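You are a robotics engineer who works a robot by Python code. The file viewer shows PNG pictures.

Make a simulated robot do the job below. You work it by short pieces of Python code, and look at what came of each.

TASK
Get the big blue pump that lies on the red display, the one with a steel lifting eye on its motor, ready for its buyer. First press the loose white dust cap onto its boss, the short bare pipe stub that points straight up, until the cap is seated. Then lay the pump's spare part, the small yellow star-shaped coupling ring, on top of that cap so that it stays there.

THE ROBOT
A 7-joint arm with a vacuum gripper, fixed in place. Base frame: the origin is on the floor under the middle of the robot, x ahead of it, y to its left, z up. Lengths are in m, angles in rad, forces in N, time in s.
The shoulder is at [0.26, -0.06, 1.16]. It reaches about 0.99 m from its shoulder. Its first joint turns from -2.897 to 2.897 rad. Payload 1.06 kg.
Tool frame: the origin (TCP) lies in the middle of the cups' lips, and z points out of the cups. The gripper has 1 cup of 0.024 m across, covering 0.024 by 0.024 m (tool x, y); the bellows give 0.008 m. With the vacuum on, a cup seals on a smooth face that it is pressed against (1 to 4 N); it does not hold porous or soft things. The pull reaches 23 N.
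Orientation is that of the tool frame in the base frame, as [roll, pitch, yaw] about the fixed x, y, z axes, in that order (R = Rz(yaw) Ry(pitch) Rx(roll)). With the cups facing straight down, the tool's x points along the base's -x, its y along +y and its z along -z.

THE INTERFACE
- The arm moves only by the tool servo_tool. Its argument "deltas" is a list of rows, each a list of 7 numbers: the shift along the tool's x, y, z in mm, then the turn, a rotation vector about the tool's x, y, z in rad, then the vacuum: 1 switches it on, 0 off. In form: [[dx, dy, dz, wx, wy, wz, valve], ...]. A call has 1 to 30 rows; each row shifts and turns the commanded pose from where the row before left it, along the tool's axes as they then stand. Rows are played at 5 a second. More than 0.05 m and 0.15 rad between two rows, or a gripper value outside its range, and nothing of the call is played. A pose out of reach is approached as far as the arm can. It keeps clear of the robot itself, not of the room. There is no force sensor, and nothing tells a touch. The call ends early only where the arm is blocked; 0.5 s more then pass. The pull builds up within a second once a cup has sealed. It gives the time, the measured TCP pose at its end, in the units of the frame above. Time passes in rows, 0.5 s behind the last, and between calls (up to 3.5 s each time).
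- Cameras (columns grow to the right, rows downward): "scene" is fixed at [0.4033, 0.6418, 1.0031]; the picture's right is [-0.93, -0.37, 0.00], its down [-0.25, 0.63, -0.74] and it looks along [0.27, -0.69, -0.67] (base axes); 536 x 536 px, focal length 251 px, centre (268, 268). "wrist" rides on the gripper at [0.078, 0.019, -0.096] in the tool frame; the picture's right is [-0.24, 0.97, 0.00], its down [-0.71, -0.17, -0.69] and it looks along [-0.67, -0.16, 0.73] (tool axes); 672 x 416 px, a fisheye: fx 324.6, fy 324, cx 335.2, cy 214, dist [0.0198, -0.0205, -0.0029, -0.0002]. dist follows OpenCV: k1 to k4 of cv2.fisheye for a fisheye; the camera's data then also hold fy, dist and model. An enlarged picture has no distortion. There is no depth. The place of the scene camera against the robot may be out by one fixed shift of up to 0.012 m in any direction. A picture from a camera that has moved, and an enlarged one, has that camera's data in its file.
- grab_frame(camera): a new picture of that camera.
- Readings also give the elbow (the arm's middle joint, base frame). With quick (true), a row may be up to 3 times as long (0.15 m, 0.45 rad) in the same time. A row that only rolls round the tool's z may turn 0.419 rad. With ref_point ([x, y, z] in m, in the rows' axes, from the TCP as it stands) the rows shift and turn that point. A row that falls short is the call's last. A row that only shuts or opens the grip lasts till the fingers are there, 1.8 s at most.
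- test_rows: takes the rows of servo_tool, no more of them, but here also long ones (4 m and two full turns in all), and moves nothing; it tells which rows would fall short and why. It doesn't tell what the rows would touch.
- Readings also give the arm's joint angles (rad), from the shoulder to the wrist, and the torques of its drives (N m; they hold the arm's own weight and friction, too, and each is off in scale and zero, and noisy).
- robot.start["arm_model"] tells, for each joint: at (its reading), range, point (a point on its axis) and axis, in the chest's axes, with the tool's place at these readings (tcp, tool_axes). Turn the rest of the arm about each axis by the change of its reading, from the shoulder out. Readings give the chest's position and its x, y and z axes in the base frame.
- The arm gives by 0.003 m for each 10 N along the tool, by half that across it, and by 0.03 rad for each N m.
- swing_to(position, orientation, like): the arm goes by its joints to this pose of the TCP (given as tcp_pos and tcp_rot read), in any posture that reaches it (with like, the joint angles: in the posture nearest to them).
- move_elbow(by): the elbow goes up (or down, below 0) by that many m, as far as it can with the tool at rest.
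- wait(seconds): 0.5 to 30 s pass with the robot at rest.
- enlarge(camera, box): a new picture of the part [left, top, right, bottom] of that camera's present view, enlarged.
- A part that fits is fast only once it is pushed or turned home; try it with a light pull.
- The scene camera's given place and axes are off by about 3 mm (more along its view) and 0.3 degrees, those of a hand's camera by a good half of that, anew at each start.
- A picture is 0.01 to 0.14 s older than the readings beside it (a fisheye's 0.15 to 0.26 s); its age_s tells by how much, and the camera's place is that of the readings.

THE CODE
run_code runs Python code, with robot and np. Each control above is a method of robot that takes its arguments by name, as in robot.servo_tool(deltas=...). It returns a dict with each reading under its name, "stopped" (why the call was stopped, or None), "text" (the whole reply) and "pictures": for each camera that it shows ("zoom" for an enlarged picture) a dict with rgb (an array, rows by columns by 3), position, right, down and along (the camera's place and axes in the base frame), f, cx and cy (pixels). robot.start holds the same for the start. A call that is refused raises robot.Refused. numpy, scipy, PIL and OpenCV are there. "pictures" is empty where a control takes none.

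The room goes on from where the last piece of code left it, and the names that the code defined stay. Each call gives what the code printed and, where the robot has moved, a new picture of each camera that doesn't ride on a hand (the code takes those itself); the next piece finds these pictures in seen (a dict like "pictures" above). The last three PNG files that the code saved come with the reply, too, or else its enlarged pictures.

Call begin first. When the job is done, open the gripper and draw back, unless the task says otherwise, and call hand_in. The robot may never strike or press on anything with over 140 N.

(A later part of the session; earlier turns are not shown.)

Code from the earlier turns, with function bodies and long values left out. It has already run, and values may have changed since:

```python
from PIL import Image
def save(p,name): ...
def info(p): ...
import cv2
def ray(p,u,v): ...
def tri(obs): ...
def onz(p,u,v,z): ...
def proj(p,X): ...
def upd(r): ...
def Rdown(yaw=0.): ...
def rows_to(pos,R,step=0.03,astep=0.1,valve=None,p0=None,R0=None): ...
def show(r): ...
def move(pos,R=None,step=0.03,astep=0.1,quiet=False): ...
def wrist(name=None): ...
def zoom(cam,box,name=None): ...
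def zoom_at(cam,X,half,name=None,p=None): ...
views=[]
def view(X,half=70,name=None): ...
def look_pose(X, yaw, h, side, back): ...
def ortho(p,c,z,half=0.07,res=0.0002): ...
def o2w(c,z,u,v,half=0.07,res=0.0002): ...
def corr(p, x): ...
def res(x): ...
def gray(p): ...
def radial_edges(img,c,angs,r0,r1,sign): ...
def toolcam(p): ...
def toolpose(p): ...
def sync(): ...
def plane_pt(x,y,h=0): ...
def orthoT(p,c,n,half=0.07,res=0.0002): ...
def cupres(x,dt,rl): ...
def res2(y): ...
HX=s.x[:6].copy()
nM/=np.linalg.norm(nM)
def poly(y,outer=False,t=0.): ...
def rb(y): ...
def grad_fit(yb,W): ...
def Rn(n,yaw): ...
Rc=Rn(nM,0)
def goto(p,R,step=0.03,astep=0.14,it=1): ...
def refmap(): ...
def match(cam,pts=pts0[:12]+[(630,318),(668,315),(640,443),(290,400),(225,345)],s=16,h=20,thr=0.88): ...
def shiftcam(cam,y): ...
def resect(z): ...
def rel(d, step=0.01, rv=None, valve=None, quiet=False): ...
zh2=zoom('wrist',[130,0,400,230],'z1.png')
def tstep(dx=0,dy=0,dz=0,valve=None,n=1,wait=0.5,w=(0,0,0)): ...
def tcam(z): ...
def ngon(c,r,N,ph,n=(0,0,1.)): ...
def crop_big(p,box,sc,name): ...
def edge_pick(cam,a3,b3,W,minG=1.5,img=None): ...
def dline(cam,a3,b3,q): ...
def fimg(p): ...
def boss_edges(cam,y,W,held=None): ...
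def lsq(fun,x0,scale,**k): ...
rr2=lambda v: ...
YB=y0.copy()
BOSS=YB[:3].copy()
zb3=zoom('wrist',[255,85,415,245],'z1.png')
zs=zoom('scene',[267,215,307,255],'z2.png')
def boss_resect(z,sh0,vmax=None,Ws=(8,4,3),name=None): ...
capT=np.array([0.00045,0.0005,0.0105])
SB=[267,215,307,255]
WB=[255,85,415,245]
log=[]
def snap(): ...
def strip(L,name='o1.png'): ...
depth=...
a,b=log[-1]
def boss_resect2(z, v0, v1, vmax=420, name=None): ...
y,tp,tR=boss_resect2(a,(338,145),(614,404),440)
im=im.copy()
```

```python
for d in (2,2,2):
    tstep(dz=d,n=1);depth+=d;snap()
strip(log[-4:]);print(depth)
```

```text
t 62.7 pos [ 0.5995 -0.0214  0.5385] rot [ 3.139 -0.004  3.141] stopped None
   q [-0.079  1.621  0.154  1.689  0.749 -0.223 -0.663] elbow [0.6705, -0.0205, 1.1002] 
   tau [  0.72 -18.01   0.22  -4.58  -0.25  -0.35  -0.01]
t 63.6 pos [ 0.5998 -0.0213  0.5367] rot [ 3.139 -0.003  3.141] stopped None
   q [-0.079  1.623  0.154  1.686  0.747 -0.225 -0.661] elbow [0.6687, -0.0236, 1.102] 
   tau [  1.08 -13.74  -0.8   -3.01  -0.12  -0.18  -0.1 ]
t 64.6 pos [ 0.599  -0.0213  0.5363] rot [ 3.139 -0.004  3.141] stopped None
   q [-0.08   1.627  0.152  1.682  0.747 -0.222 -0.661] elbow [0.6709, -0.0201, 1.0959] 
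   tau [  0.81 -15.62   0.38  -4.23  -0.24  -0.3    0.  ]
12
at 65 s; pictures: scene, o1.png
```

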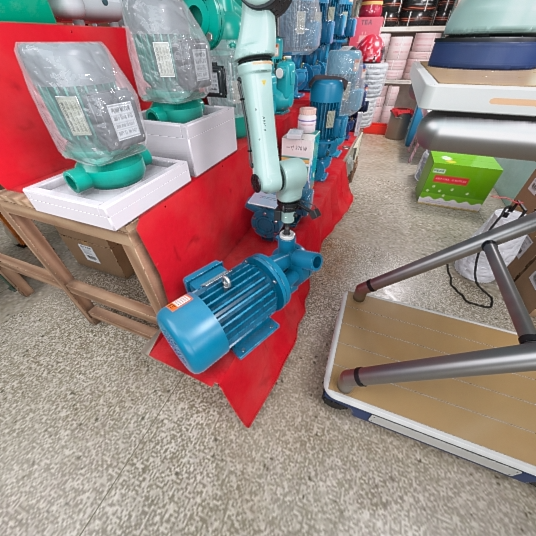

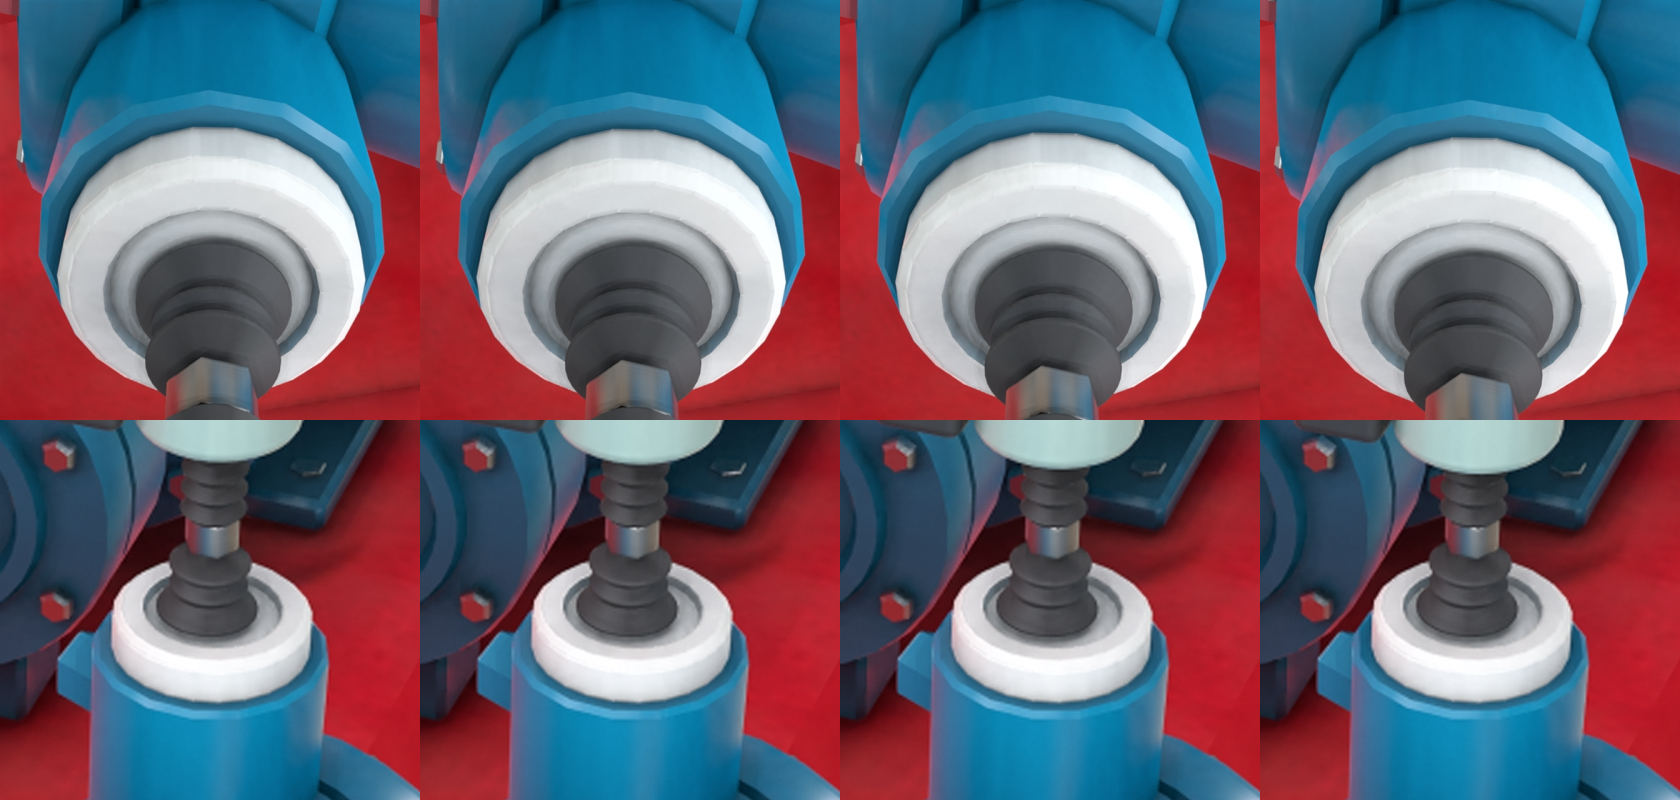

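```python
for d in (3,3,3):
    tstep(dz=d,n=2);depth+=d;snap()
strip(log[-4:]);print(depth)
```

```text
t 65.7 pos [ 0.6008 -0.0201  0.534 ] rot [ 3.141 -0.003  3.141] stopped None
   q [-0.082  1.632  0.152  1.677  0.747 -0.222 -0.66 ] elbow [0.6672, -0.0209, 1.0976] 
   tau [ -0.31 -13.81   2.73  -4.34  -0.25  -0.11  -0.02]
t 66.9 pos [ 0.5999 -0.0213  0.532 ] rot [ 3.141 -0.003  3.141] stopped None
   q [-0.082  1.637  0.15   1.67   0.747 -0.222 -0.66 ] elbow [0.6659, -0.018, 1.0939] 
   tau [ -0.67 -13.22   1.91  -4.7   -0.22  -0.16   0.  ]
t 68.0 pos [ 0.6    -0.0213  0.5316] rot [ 3.141 -0.003  3.141] stopped None
   q [-0.082  1.637  0.15   1.67   0.745 -0.222 -0.658] elbow [0.6674, -0.0246, 1.0918] 
   tau [ -0.03 -10.24   1.48  -5.37  -0.41  -0.18   0.04]
21
at 68 s; pictures: scene, o1.png
```

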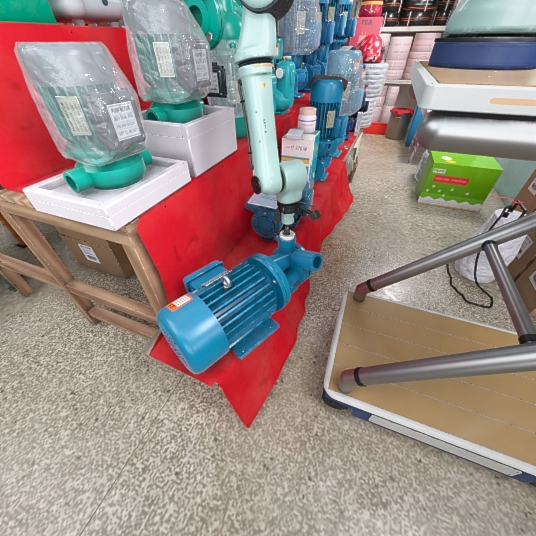

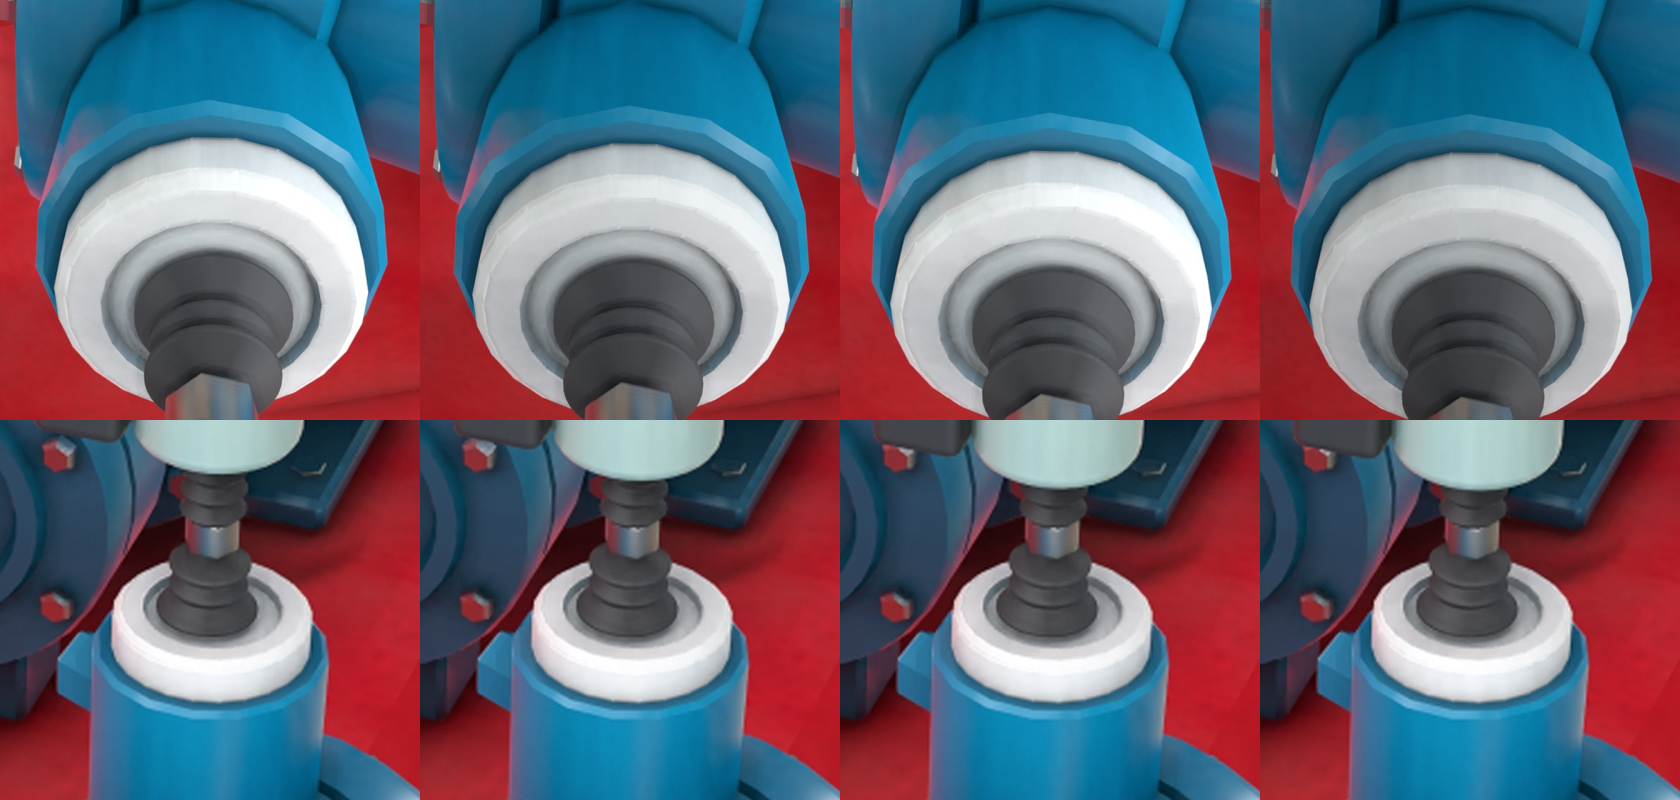

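```python
robot.wait(seconds=1.0)
for d,n in ((-14,5),(-3,2),(-2,2)):
    tstep(dz=d,n=n);depth+=d;snap()
strip(log[-4:]);print(depth)
```

```text
t 70.8 pos [ 0.6003 -0.0218  0.5335] rot [ 3.139 -0.003  3.141] stopped None
   q [-0.079  1.63   0.154  1.681  0.742 -0.225 -0.656] elbow [0.6688, -0.0221, 1.0944] 
   tau [  0.98 -21.77  -0.55  -0.55   0.4   -0.06  -0.03]
t 71.9 pos [ 0.6008 -0.0211  0.5362] rot [ 3.139 -0.001  3.141] stopped None
   q [-0.077  1.623  0.155  1.688  0.74  -0.229 -0.656] elbow [0.6696, -0.0213, 1.1007] 
   tau [  0.2  -22.35   1.43   0.24   0.38   0.3    0.06]
t 73.0 pos [ 0.6003 -0.0206  0.5387] rot [ 3.139 -0.003  3.141] stopped None
   q [-0.077  1.62   0.155  1.693  0.742 -0.229 -0.656] elbow [0.669, -0.0209, 1.0996] 
   tau [ -0.13 -26.62   2.1   -2.47   0.09  -0.17  -0.04]
2
at 73 s; pictures: scene, o1.png
```

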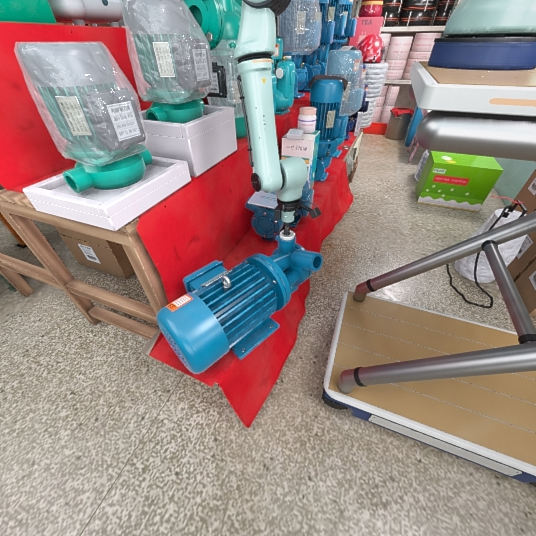

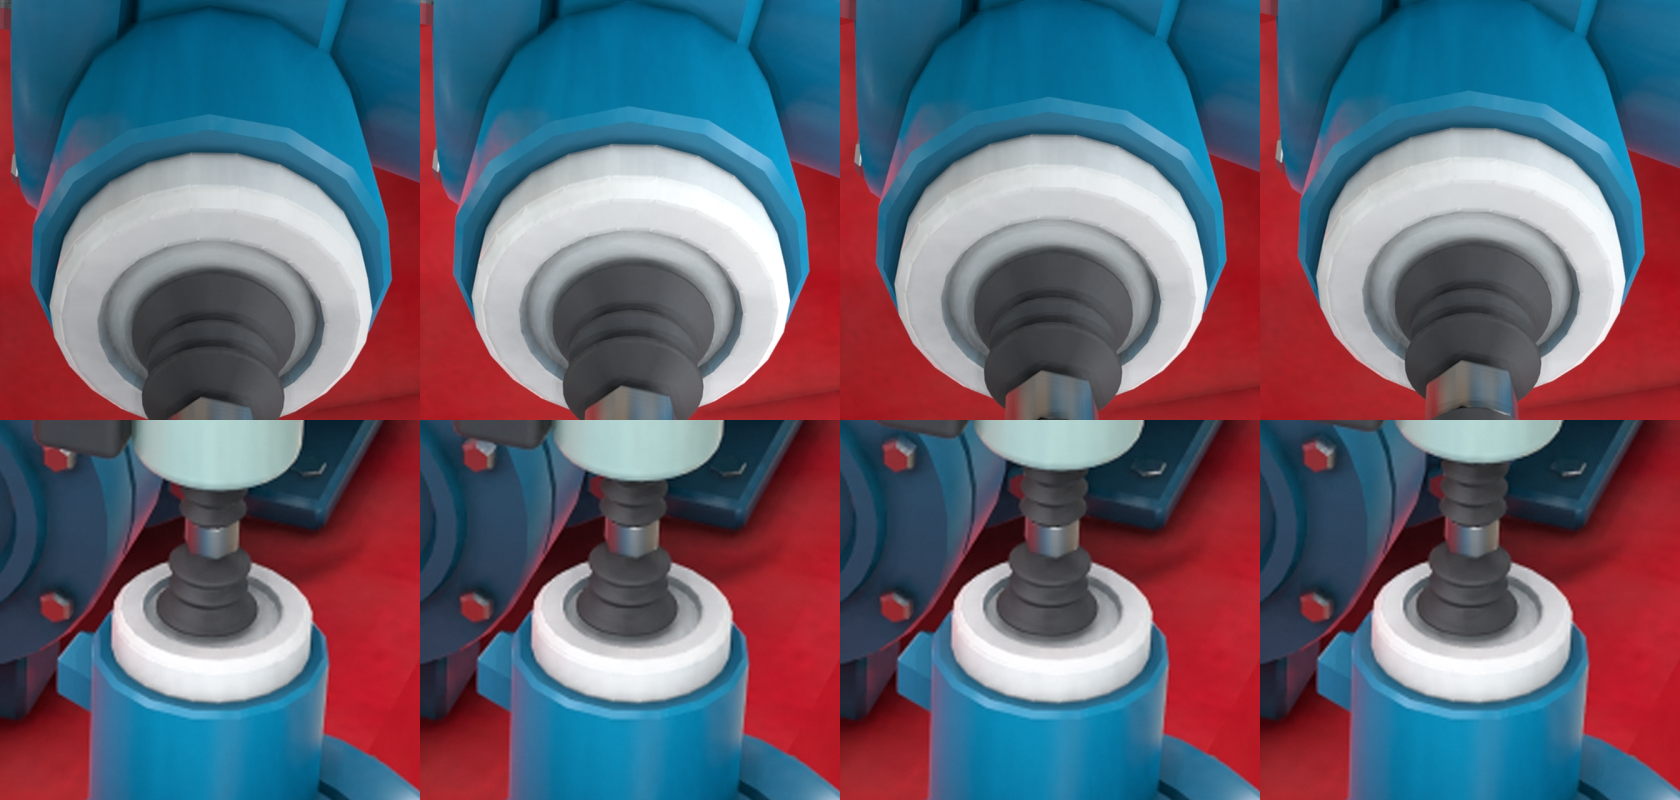

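```python
for d,n in ((-1.5,2),(-1.5,2)):
    tstep(dz=d,n=n);depth+=d;snap()
strip([log[0]]+log[-3:]);print(depth)
```

```text
t 74.0 pos [ 0.5994 -0.0205  0.5399] rot [ 3.139 -0.001  3.141] stopped None
   q [-0.075  1.616  0.157  1.698  0.74  -0.23  -0.656] elbow [0.6714, -0.0229, 1.1046] 
   tau [  0.42 -24.23   0.75   0.04   0.32   0.1    0.14]
t 75.2 pos [ 0.6002 -0.021   0.5414] rot [ 3.139 -0.001  3.141] stopped None
   q [-0.075  1.613  0.157  1.702  0.738 -0.23  -0.656] elbow [0.6707, -0.0273, 1.1025] 
   tau [  1.2  -24.4   -1.35  -0.63   0.34  -0.26   0.02]
-1.0
at 75 s; pictures: scene, o1.png
```

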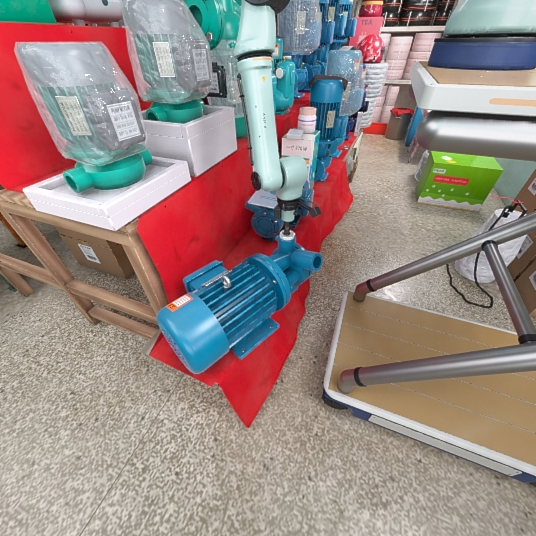

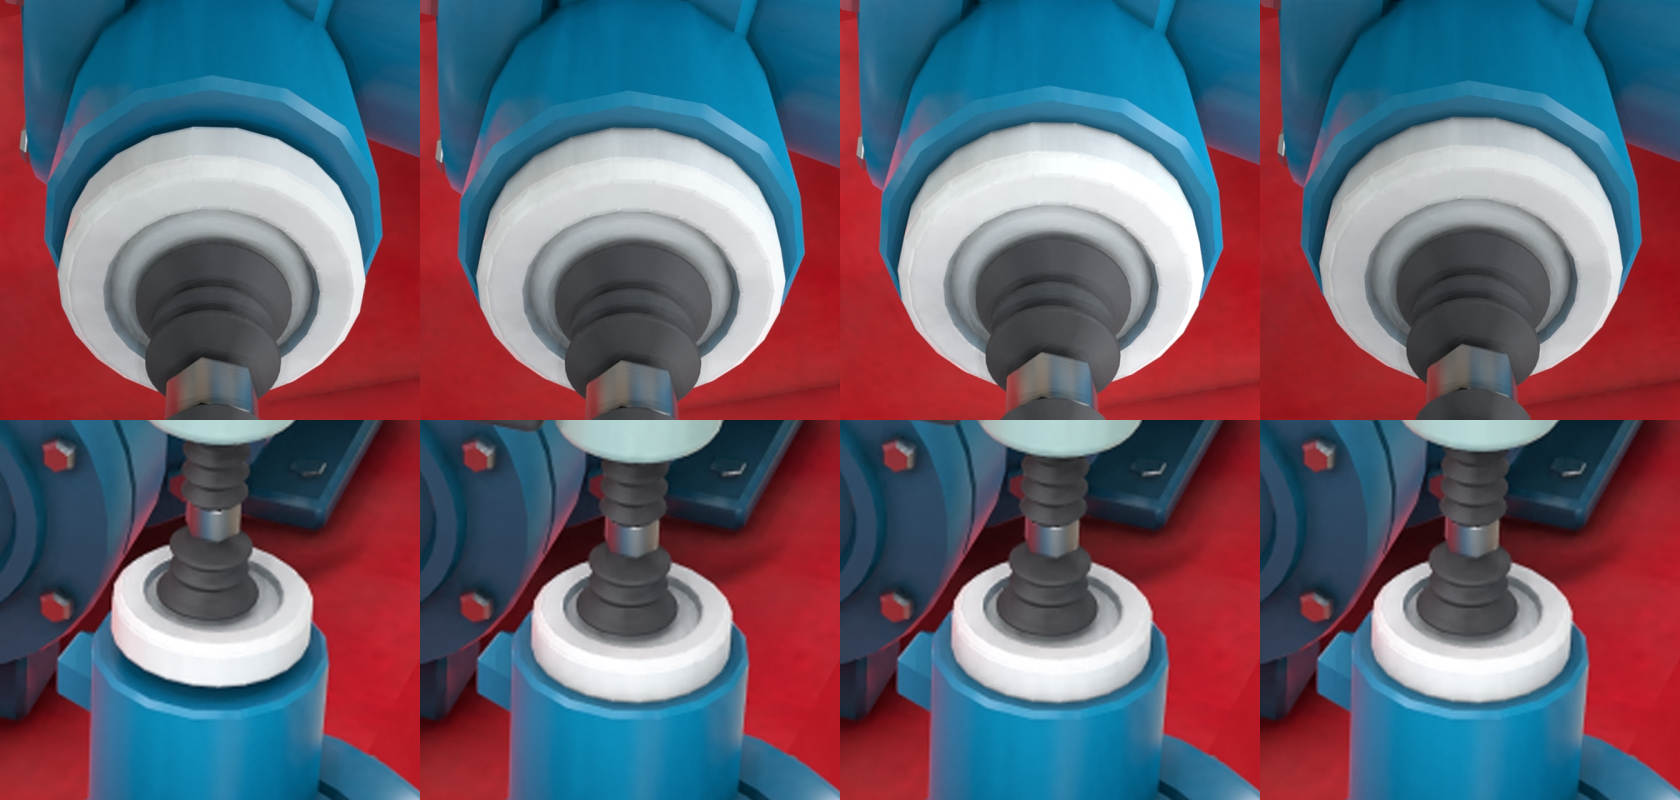

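```python
tstep(dz=22,n=9,wait=1.0);depth+=22;snap()
tstep(dz=-10,n=4);depth-=10
tstep(valve=0,wait=1.5);snap()
tstep(dz=-18,n=6);snap()
tstep(dz=-40,n=4);snap()
strip(log[-4:])
zcap=zoom('wrist',[255,50,415,210],'z1.png')
```

```text
t 78.2 pos [ 0.6003 -0.0209  0.5308] rot [ 3.141 -0.001  3.141] stopped None
   q [-0.084  1.637  0.15   1.67   0.738 -0.222 -0.649] elbow [0.6664, -0.0187, 1.0939] 
   tau [  0.82 -11.73   1.34  -4.96  -0.45  -0.27   0.06]
t 79.7 pos [ 0.6006 -0.0206  0.533 ] rot [ 3.141 -0.001  3.141] stopped None
   q [-0.082  1.634  0.152  1.677  0.735 -0.227 -0.648] elbow [0.6666, -0.0203, 1.0947] 
   tau [  0.92 -19.32   1.04  -0.64   0.14   0.06  -0.06]
t 81.8 pos [ 0.6002 -0.0224  0.5333] rot [3.14  0.003 3.141] stopped None
   q [-0.07   1.63   0.162  1.688  0.724 -0.241 -0.649] elbow [0.6664, -0.0232, 1.0963] 
   tau [  0.58 -26.94   1.27  -0.32   0.44   0.08   0.03]
t 84.4 pos [ 0.6003 -0.0211  0.5512] rot [3.14  0.005 3.141] stopped None
   q [-0.061  1.592  0.169  1.733  0.721 -0.253 -0.648] elbow [0.6723, -0.0271, 1.1112] 
   tau [  0.01 -30.65   2.95  -0.59   0.44   0.12   0.02]
t 86.1 pos [ 0.5998 -0.0221  0.5887] rot [3.14  0.005 3.141] stopped None
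   q [-0.056  1.499  0.178  1.834  0.726 -0.264 -0.641] elbow [0.6759, -0.0284, 1.151] 
   tau [  0.16 -30.07   3.39  -0.97   0.4    0.1    0.05]
at 86 s; pictures: scene, o1.png, z1.png
```

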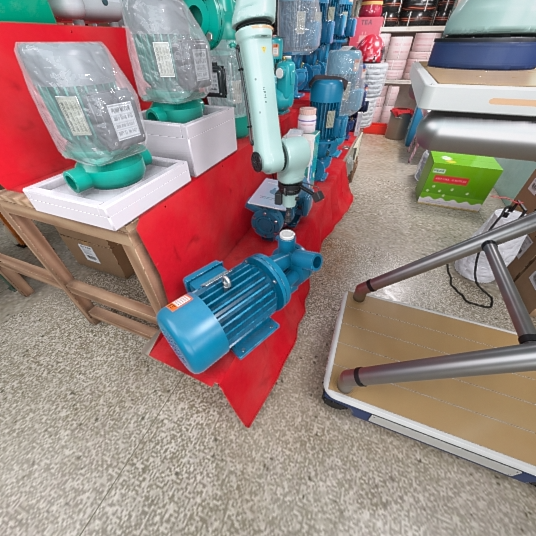

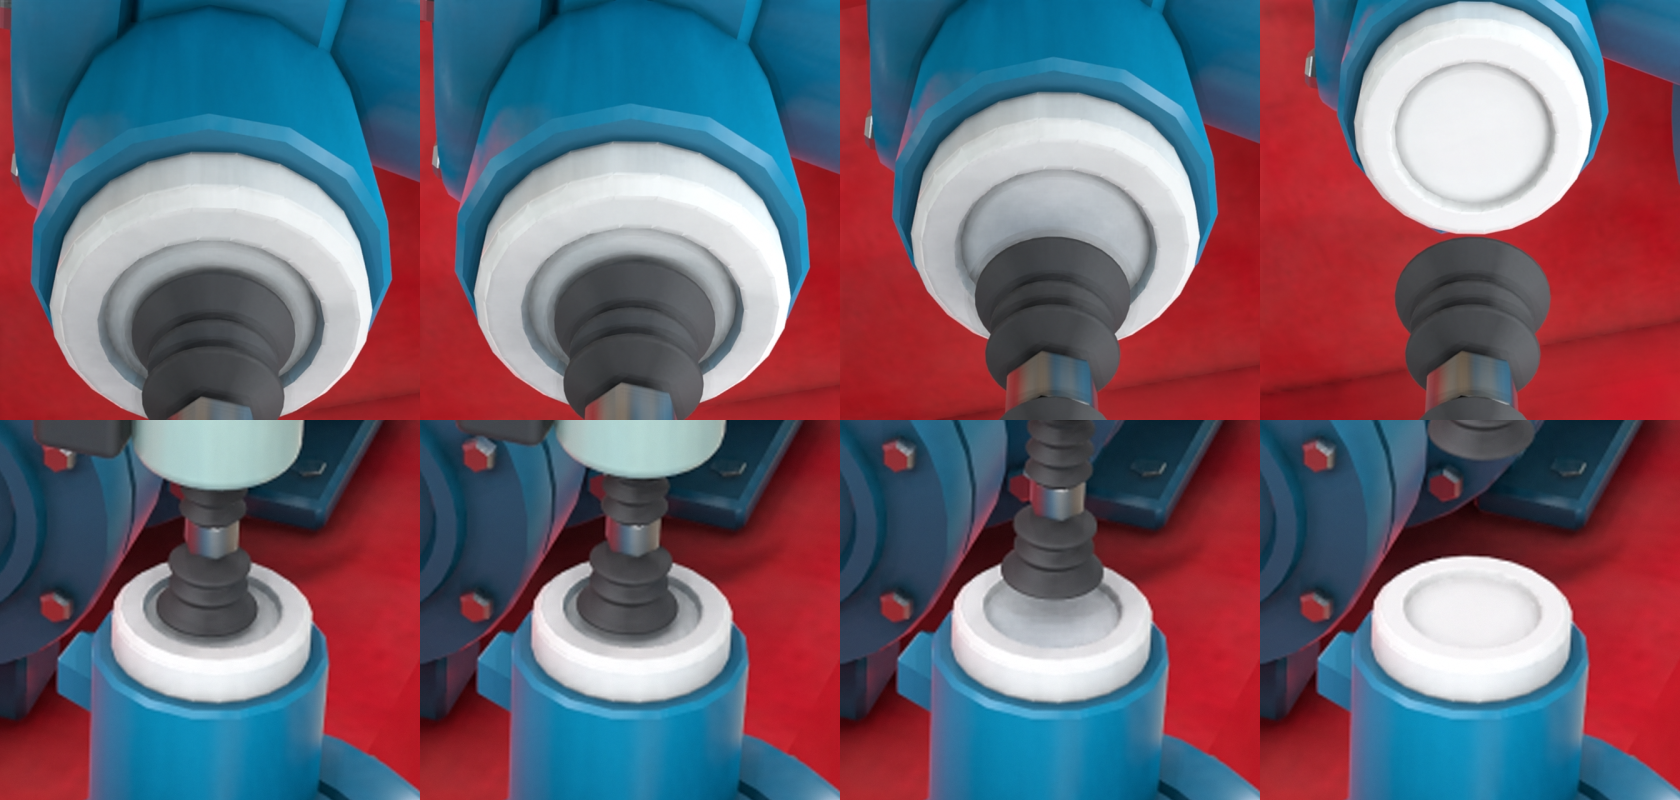

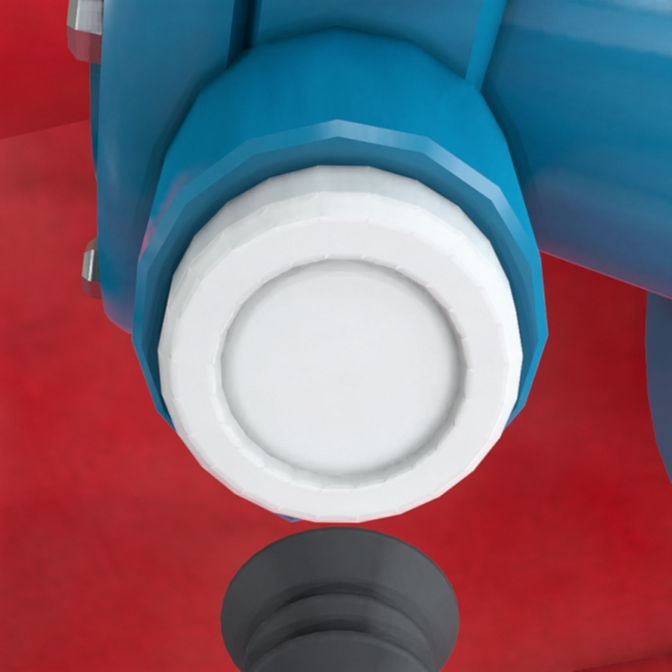

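```python
RING=plane_pt(0.7291,-0.3404)+nM*0.0115
sync()
move([BOSS[0],BOSS[1],0.62],Rdown(0),quiet=True);sync()
move([RING[0],RING[1],0.60],Rc,quiet=True)
w=goto(RING+nM*0.035,Rc,step=0.015,it=1);save(w,'w.png')
zr=zoom('wrist',[250,60,500,310],'z1.png')
y,(tp,tR)=resect(zr);print((tp-RING)*1000,tR[:,2],-nM)
rc=[]
for k in range(6):
    yk,_=resect(views[k]['z']);rc.append(shiftcam(corr(views[k]['z'],HX),yk))
rc.append(shiftcam(corr(zr,HX),y))
yk,_=resect(zh2);rc.append(shiftcam(corr(zh2,HX),yk))
ims=[]
for cam in rc:
    im,fr=orthoT(cam,RING,nM,half=0.025,res=0.000125);im=im.copy()
    cv2.drawMarker(im,(200,200),(255,0,0),cv2.MARKER_CROSS,20,1)
    for r_ in (0.012,0.020): cv2.circle(im,(200,200),int(r_/0.000125),(0,0,255),1)
    ims.append(im)
Image.fromarray(np.vstack([np.hstack(ims[:4]),np.hstack(ims[4:])])).save('o1.png')
```

```text
t 91.4 pos [ 0.7268 -0.3407  0.5399] rot [-3.132  0.051  3.138] stopped None
   q [ 0.363  1.67  -0.098  1.18   0.421  0.258 -0.754] elbow [0.64, -0.2088, 1.0793] 
   tau [  0.76 -36.43  -1.07  -4.4    0.08  -0.09   0.01]
err mm [ 0.4646 -0.5652 -0.833 ] rot err [-0.0075 -0.0039 -0.0014]
resect n 14 shift mm [-0.5384 -0.0586 -0.1532] rot [0.0002 0.0008 0.0007] rms px 0.17229137946207107
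[-1.8623 -0.4042 33.8995] [ 0.0525 -0.0114 -0.9986] [ 0.0494 -0.0041 -0.9988]
resect n 16 shift mm [ 0.0032  0.0021 -0.0009] rot [-0.  0. -0.] rms px 0.009000145476775408
resect n 12 shift mm [ 0.1763  0.6978 -1.2219] rot [ 0.0001 -0.0002 -0.0001] rms px 0.17346099139649165
resect n 15 shift mm [ 0.2949  0.9896 -0.1455] rot [-0.0041  0.0024 -0.0003] rms px 0.457285354263278
resect n 14 shift mm [ 0.4529  0.0776 -3.1876] rot [-0.0064  0.0043 -0.0021] rms px 0.41784796482441794
resect n 8 shift mm [ 0.8927  0.0381 -0.4278] rot [-0.0012  0.0002  0.0016] rms px 0.1430436539631772
resect n 14 shift mm [-0.003  -0.1225 -1.0916] rot [-0.0002  0.0012 -0.0019] rms px 0.3188217975502366
resect n 14 shift mm [ 0.1302 -0.9491 -0.5532] rot [0.0001 0.0031 0.0008] rms px 0.27733299351696605
at 92 s; pictures: scene, w.png, z1.png, o1.png
```

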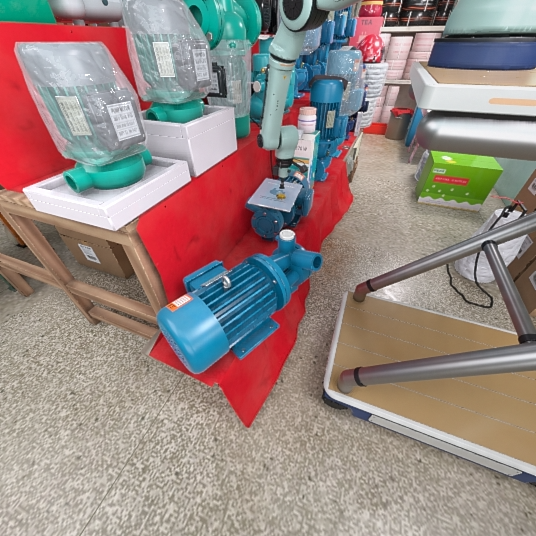

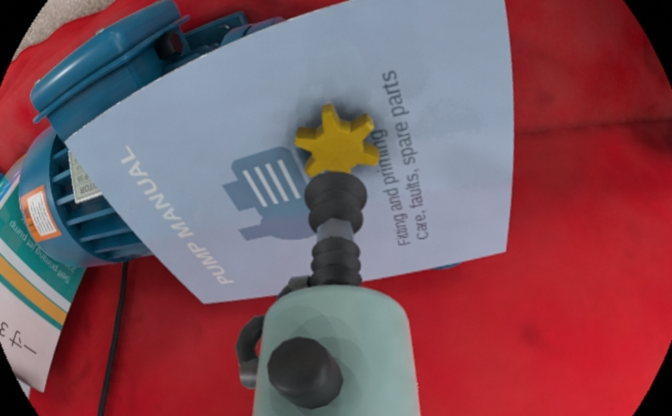

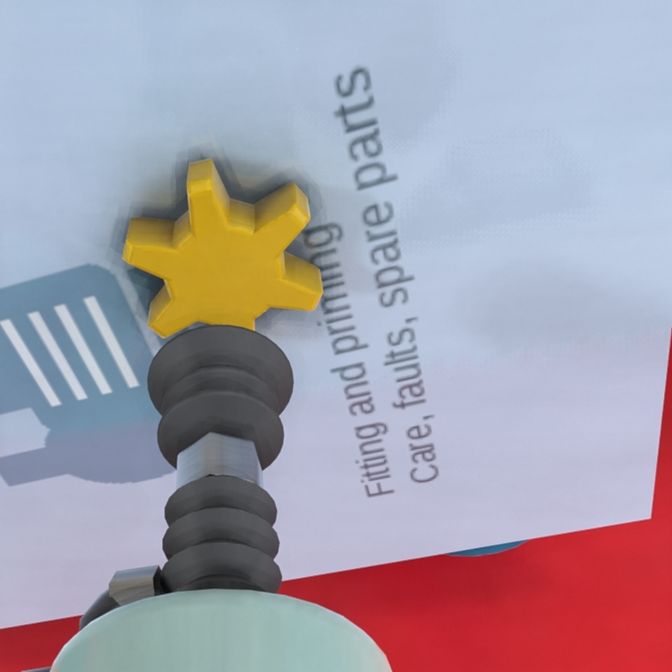

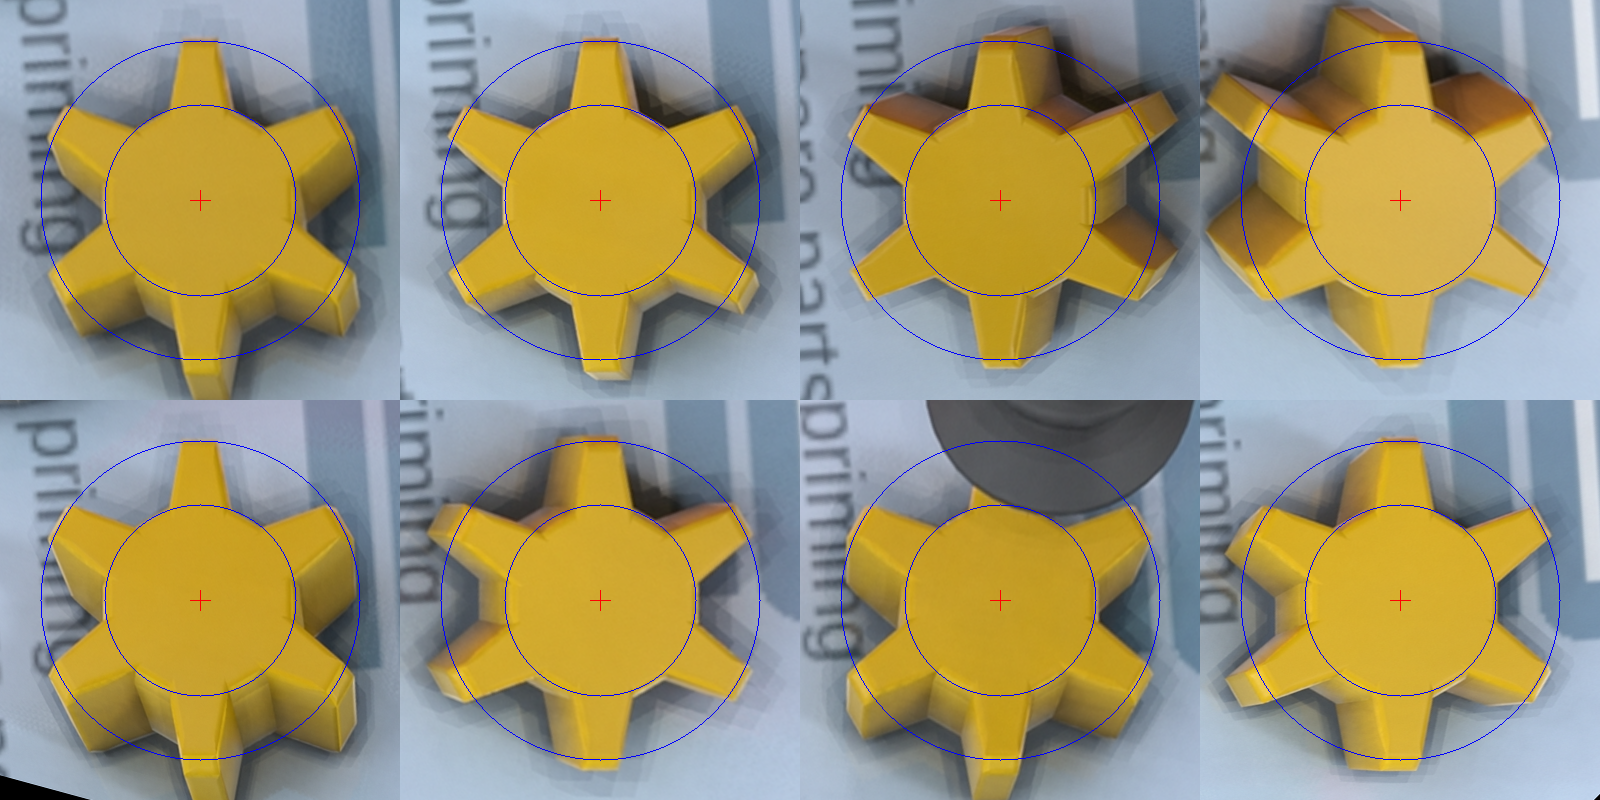

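```python
RING=fr(200.5,203)+nM*0.0003;print(RING)
def servo_print(target,step=0.008,name=None,corr_rot=True):
    z=zoom('wrist',[230,60,480,310]);y,(tp,tR)=resect(z)
    sync()
    rv=np.cross(tR[:,2],-nM) if corr_rot else None
    rel(target-tp,step=step,rv=rv,quiet=True);robot.wait(seconds=0.5)
    z=zoom('wrist',[230,60,480,310],name);y,(tp,tR)=resect(z)
    d=tp-RING;print('lateral mm',(d-nM*(d@nM))*1000,'height',d@nM*1000,'axis',tR[:,2])
    return z,y,tp,tR
z,y,tp,tR=servo_print(RING+nM*0.010)
z,y,tp,tR=servo_print(RING+nM*0.004,corr_rot=False,name='z1.png')
zoom('wrist',[275,140,395,260],'z2.png');zoom('scene',[262,175,302,215],'z3.png');
```

```text
[ 0.7281 -0.3405  0.5049]
resect n 14 shift mm [-0.5346 -0.058  -0.1337] rot [0.0002 0.0009 0.0008] rms px 0.1760452279459602
resect n 14 shift mm [-0.1952 -1.8638 -1.0421] rot [-0.0011  0.0023  0.0011] rms px 0.135001778941425
lateral mm [-0.0827 -0.2194 -0.0032] height 10.11109653389634 axis [ 0.0468 -0.003  -0.9989]
resect n 14 shift mm [-0.193  -1.8636 -1.0392] rot [-0.0011  0.0024  0.0011] rms px 0.13526937261179614
resect n 14 shift mm [-0.1505 -0.5564 -0.5357] rot [-0.0003  0.0036 -0.0001] rms px 0.13854975481997053
lateral mm [-0.3606 -0.0659 -0.0176] height 3.6181924656369233 axis [ 0.0468 -0.0029 -0.9989]
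at 94 s; pictures: scene, z1.png, z2.png, z3.png
```

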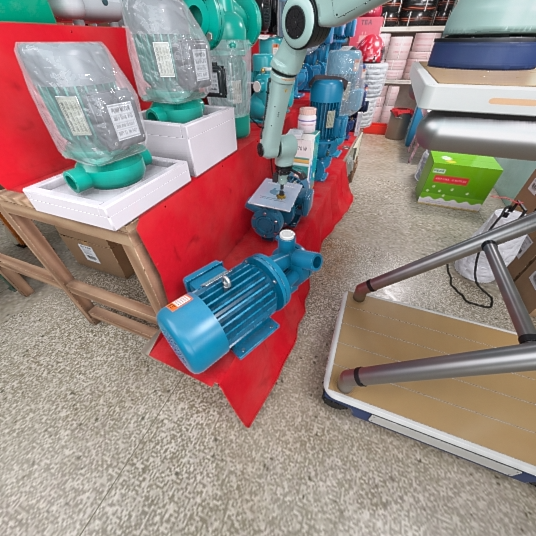

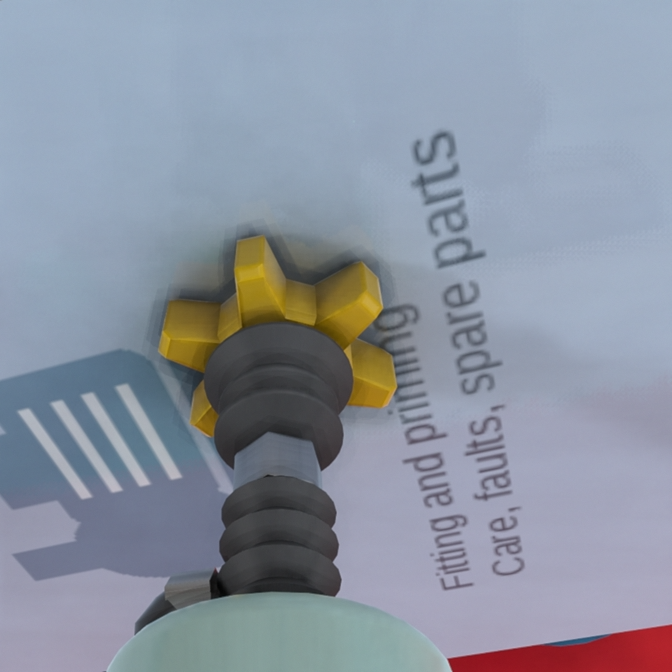

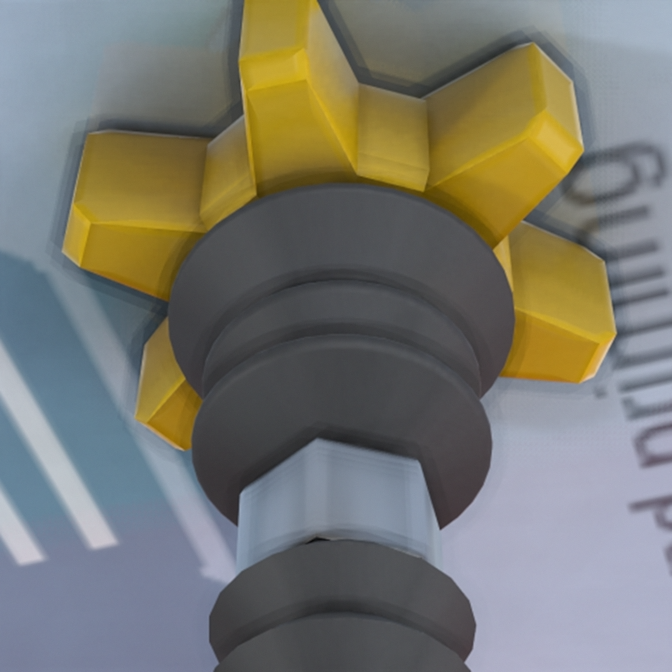

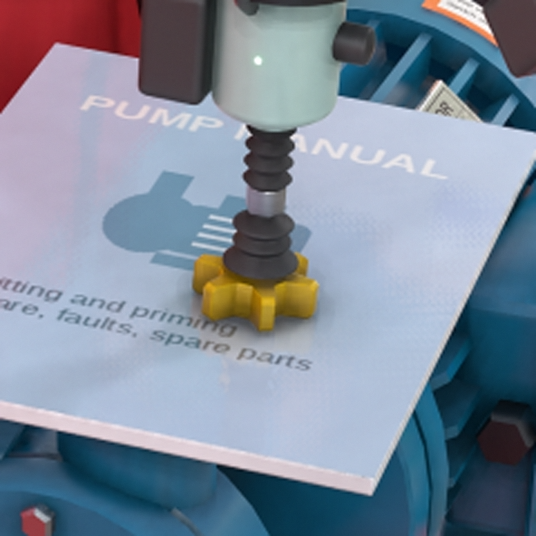

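```python
RB=[262,175,302,215];log=[]
def snap2():
    a=zoom('wrist',WB);b=zoom('scene',RB);log.append((a,b))
    z=zoom('wrist',[230,60,480,310]);y,(tp,tR)=resect(z);d=tp-RING;print('lateral mm',(d-nM*(d@nM))*1000,'height',d@nM*1000)
snap2()
for d in [(-0.6,0,1.5),(0,0,2),(0,0,2)]:
    tstep(*d);snap2()
strip(log[-4:])
```

```text
resect n 14 shift mm [-0.1486 -0.5587 -0.5291] rot [-0.0003  0.0036 -0.    ] rms px 0.1396135533104551
lateral mm [-0.3622 -0.0662 -0.0176] height 3.6211525228273387
t 95.5 pos [ 0.7291 -0.3415  0.5083] rot [-3.141  0.049  3.141] stopped None
   q [ 0.365  1.756 -0.099  1.068  0.398  0.291 -0.724] elbow [0.6339, -0.2076, 1.0449] 
   tau [ -0.15 -35.98  -0.9   -4.98  -0.06   0.03  -0.07]
resect n 14 shift mm [-0.1621 -0.5308 -0.5703] rot [-0.0003  0.0034 -0.0001] rms px 0.14688337802382748
lateral mm [ 0.1165 -0.4362  0.0075] height 3.262995279300954
t 96.6 pos [ 0.7288 -0.3388  0.5066] rot [-3.141  0.049  3.141] stopped None
   q [ 0.365  1.763 -0.099  1.058  0.396  0.293 -0.719] elbow [0.6313, -0.2054, 1.0414] 
   tau [ -0.15 -35.88  -0.47  -5.1   -0.02   0.07   0.04]
resect n 14 shift mm [ 0.5468 -0.7739 -1.6318] rot [-0.0004  0.0041  0.0002] rms px 0.16094121388969396
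lateral mm [ 0.4497 -0.0999  0.0226] height 0.7438719740905587
t 97.7 pos [ 0.7286 -0.3408  0.5061] rot [-3.141  0.049  3.141] stopped None
   q [ 0.365  1.768 -0.101  1.049  0.394  0.297 -0.717] elbow [0.6284, -0.2074, 1.0389] 
   tau [ -0.98 -34.98  -1.15  -4.11   0.03   0.26   0.08]
resect n 14 shift mm [-0.1251 -0.5502 -0.8154] rot [-0.001   0.0039  0.0004] rms px 0.14988180612552243
lateral mm [ 0.6983 -1.1191  0.0391] height -0.9644500374837301
at 98 s; pictures: scene, o1.png
```

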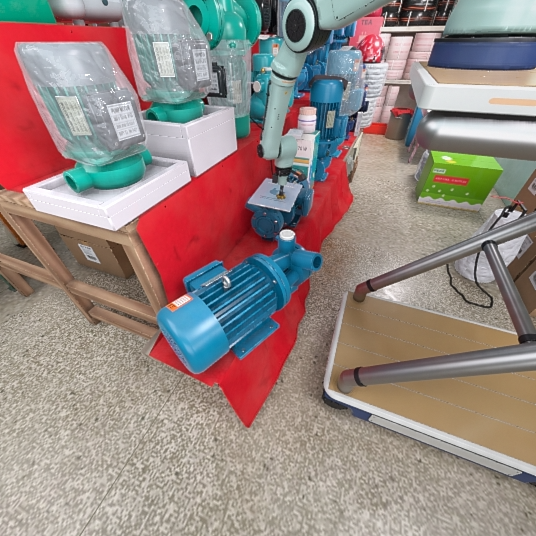

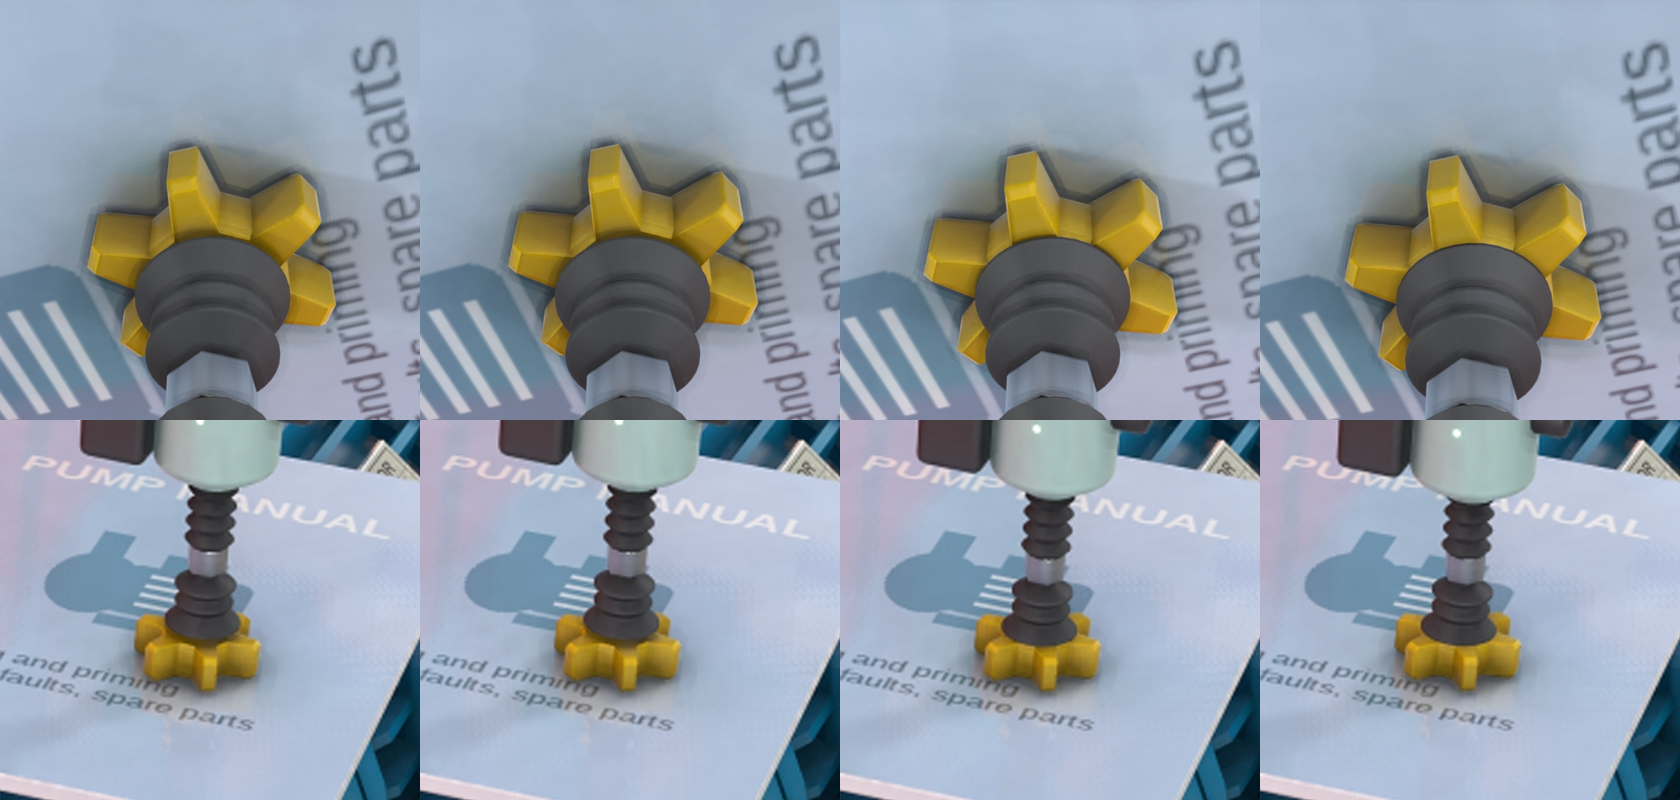

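```python
tstep(0.2,0.6,1.5);snap2()
tstep(valve=1,wait=1.2);snap2()
tstep(dz=-8,n=4);snap2()
strip(log[-4:])
```

```text
t 98.8 pos [ 0.7303 -0.3405  0.5039] rot [-3.141  0.049  3.141] stopped None
   q [ 0.365  1.772 -0.099  1.045  0.393  0.297 -0.717] elbow [0.6309, -0.2041, 1.0384] 
   tau [ -0.13 -34.47   0.22  -4.89   0.07   0.13  -0.11]
resect n 14 shift mm [ 0.3136 -0.3486 -0.5634] rot [-0.0003  0.0046  0.0011] rms px 0.17026669703150213
lateral mm [ 0.5571 -0.3022  0.0288] height -2.211712083642941
t 100.8 pos [ 0.7282 -0.3396  0.5042] rot [3.14  0.049 3.141] stopped None
   q [ 0.365  1.772 -0.099  1.047  0.393  0.297 -0.717] elbow [0.6314, -0.2026, 1.0401] 
   tau [ -0.18 -20.28   2.01  -2.72   0.4    0.08  -0.06]
resect n 14 shift mm [ 0.2695 -0.7531 -1.9598] rot [-0.0002  0.0026  0.0013] rms px 0.15772257190834324
lateral mm [-0.2507  0.1569 -0.013 ] height -1.9378681288736288
t 102.4 pos [ 0.7294 -0.3397  0.5116] rot [-3.141  0.049  3.141] stopped None
   q [ 0.365  1.751 -0.098  1.073  0.396  0.291 -0.723] elbow [0.6327, -0.205, 1.0503] 
   tau [ -0.83 -20.66   2.29  -2.45   0.34   0.04  -0.06]
resect n 14 shift mm [-1.1031  0.1473 -1.2798] rot [-0.0022  0.0024  0.0037] rms px 0.14831472776318552
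lateral mm [0.8732 0.4288 0.0414] height 5.48163562938222
at 102 s; pictures: scene, o1.png
```

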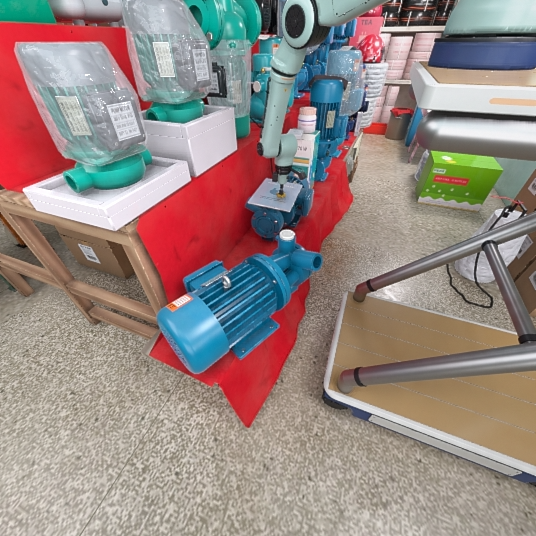

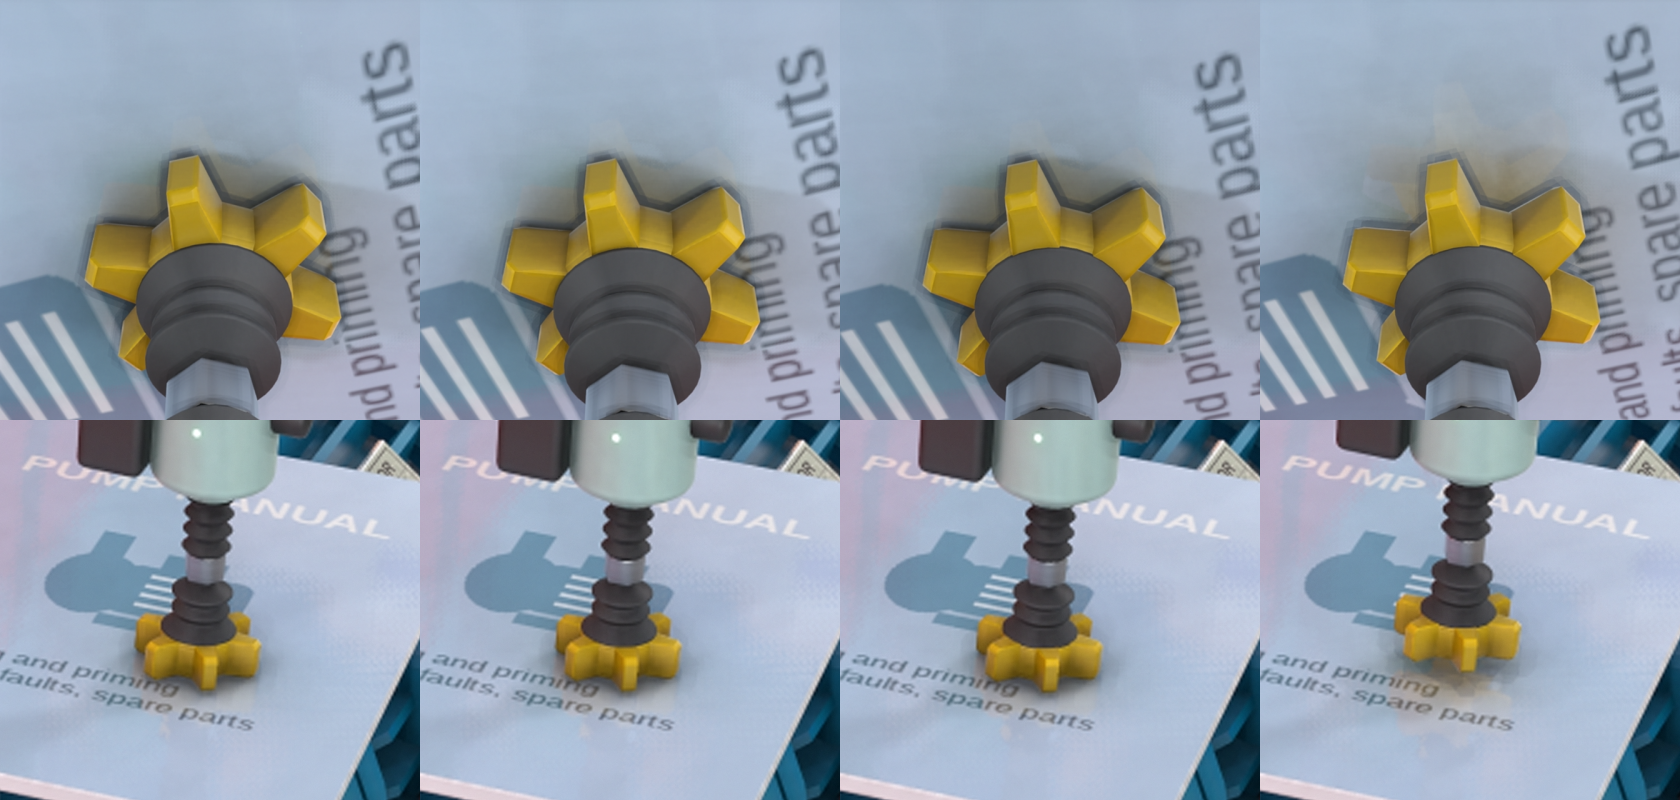

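```python
tstep(dz=-25,n=4,wait=0)
sync()
move([0.725,-0.335,0.60],Rdown(0),step=0.02,quiet=True)
sync()
move([BOSS[0],BOSS[1],0.60],Rdown(0),step=0.022,quiet=True)
w=goto(BOSS+[0,0,0.045],Rdown(0),step=0.012);save(w,'w.png')
za=zoom('wrist',[255,65,415,225])
im=np.asarray(za['rgb']).astype(np.uint8).copy()
for o in (False,True):
    for q in proj(corr(za,HX),poly(YB,o)): cv2.circle(im,(int(q[0]),int(q[1])),2,(255,255*o,0),-1)
Image.fromarray(im).save('z1.png')
zoom('scene',[265,208,309,252],'z2.png');
```

```text
t 103.7 pos [ 0.7283 -0.3385  0.5368] rot [-3.141  0.049  3.141] stopped None
   q [ 0.367  1.681 -0.091  1.162  0.405  0.272 -0.742] elbow [0.6366, -0.2097, 1.0768] 
   tau [ -1.17 -21.89   2.32  -3.02   0.45  -0.02  -0.11]
t 109.4 pos [ 0.5979 -0.0214  0.5719] rot [-3.134 -0.002 -3.137] stopped None
   q [-0.082  1.541  0.159  1.792  0.726 -0.251 -0.628] elbow [0.6712, -0.0201, 1.1343] 
   tau [  0.07 -20.47   2.73  -2.33   0.09  -0.01  -0.04]
err mm [-1.1128  1.393  -2.4321] rot err [-0.0062  0.0006  0.0066]
at 110 s; pictures: scene, w.png, z1.png, z2.png
```

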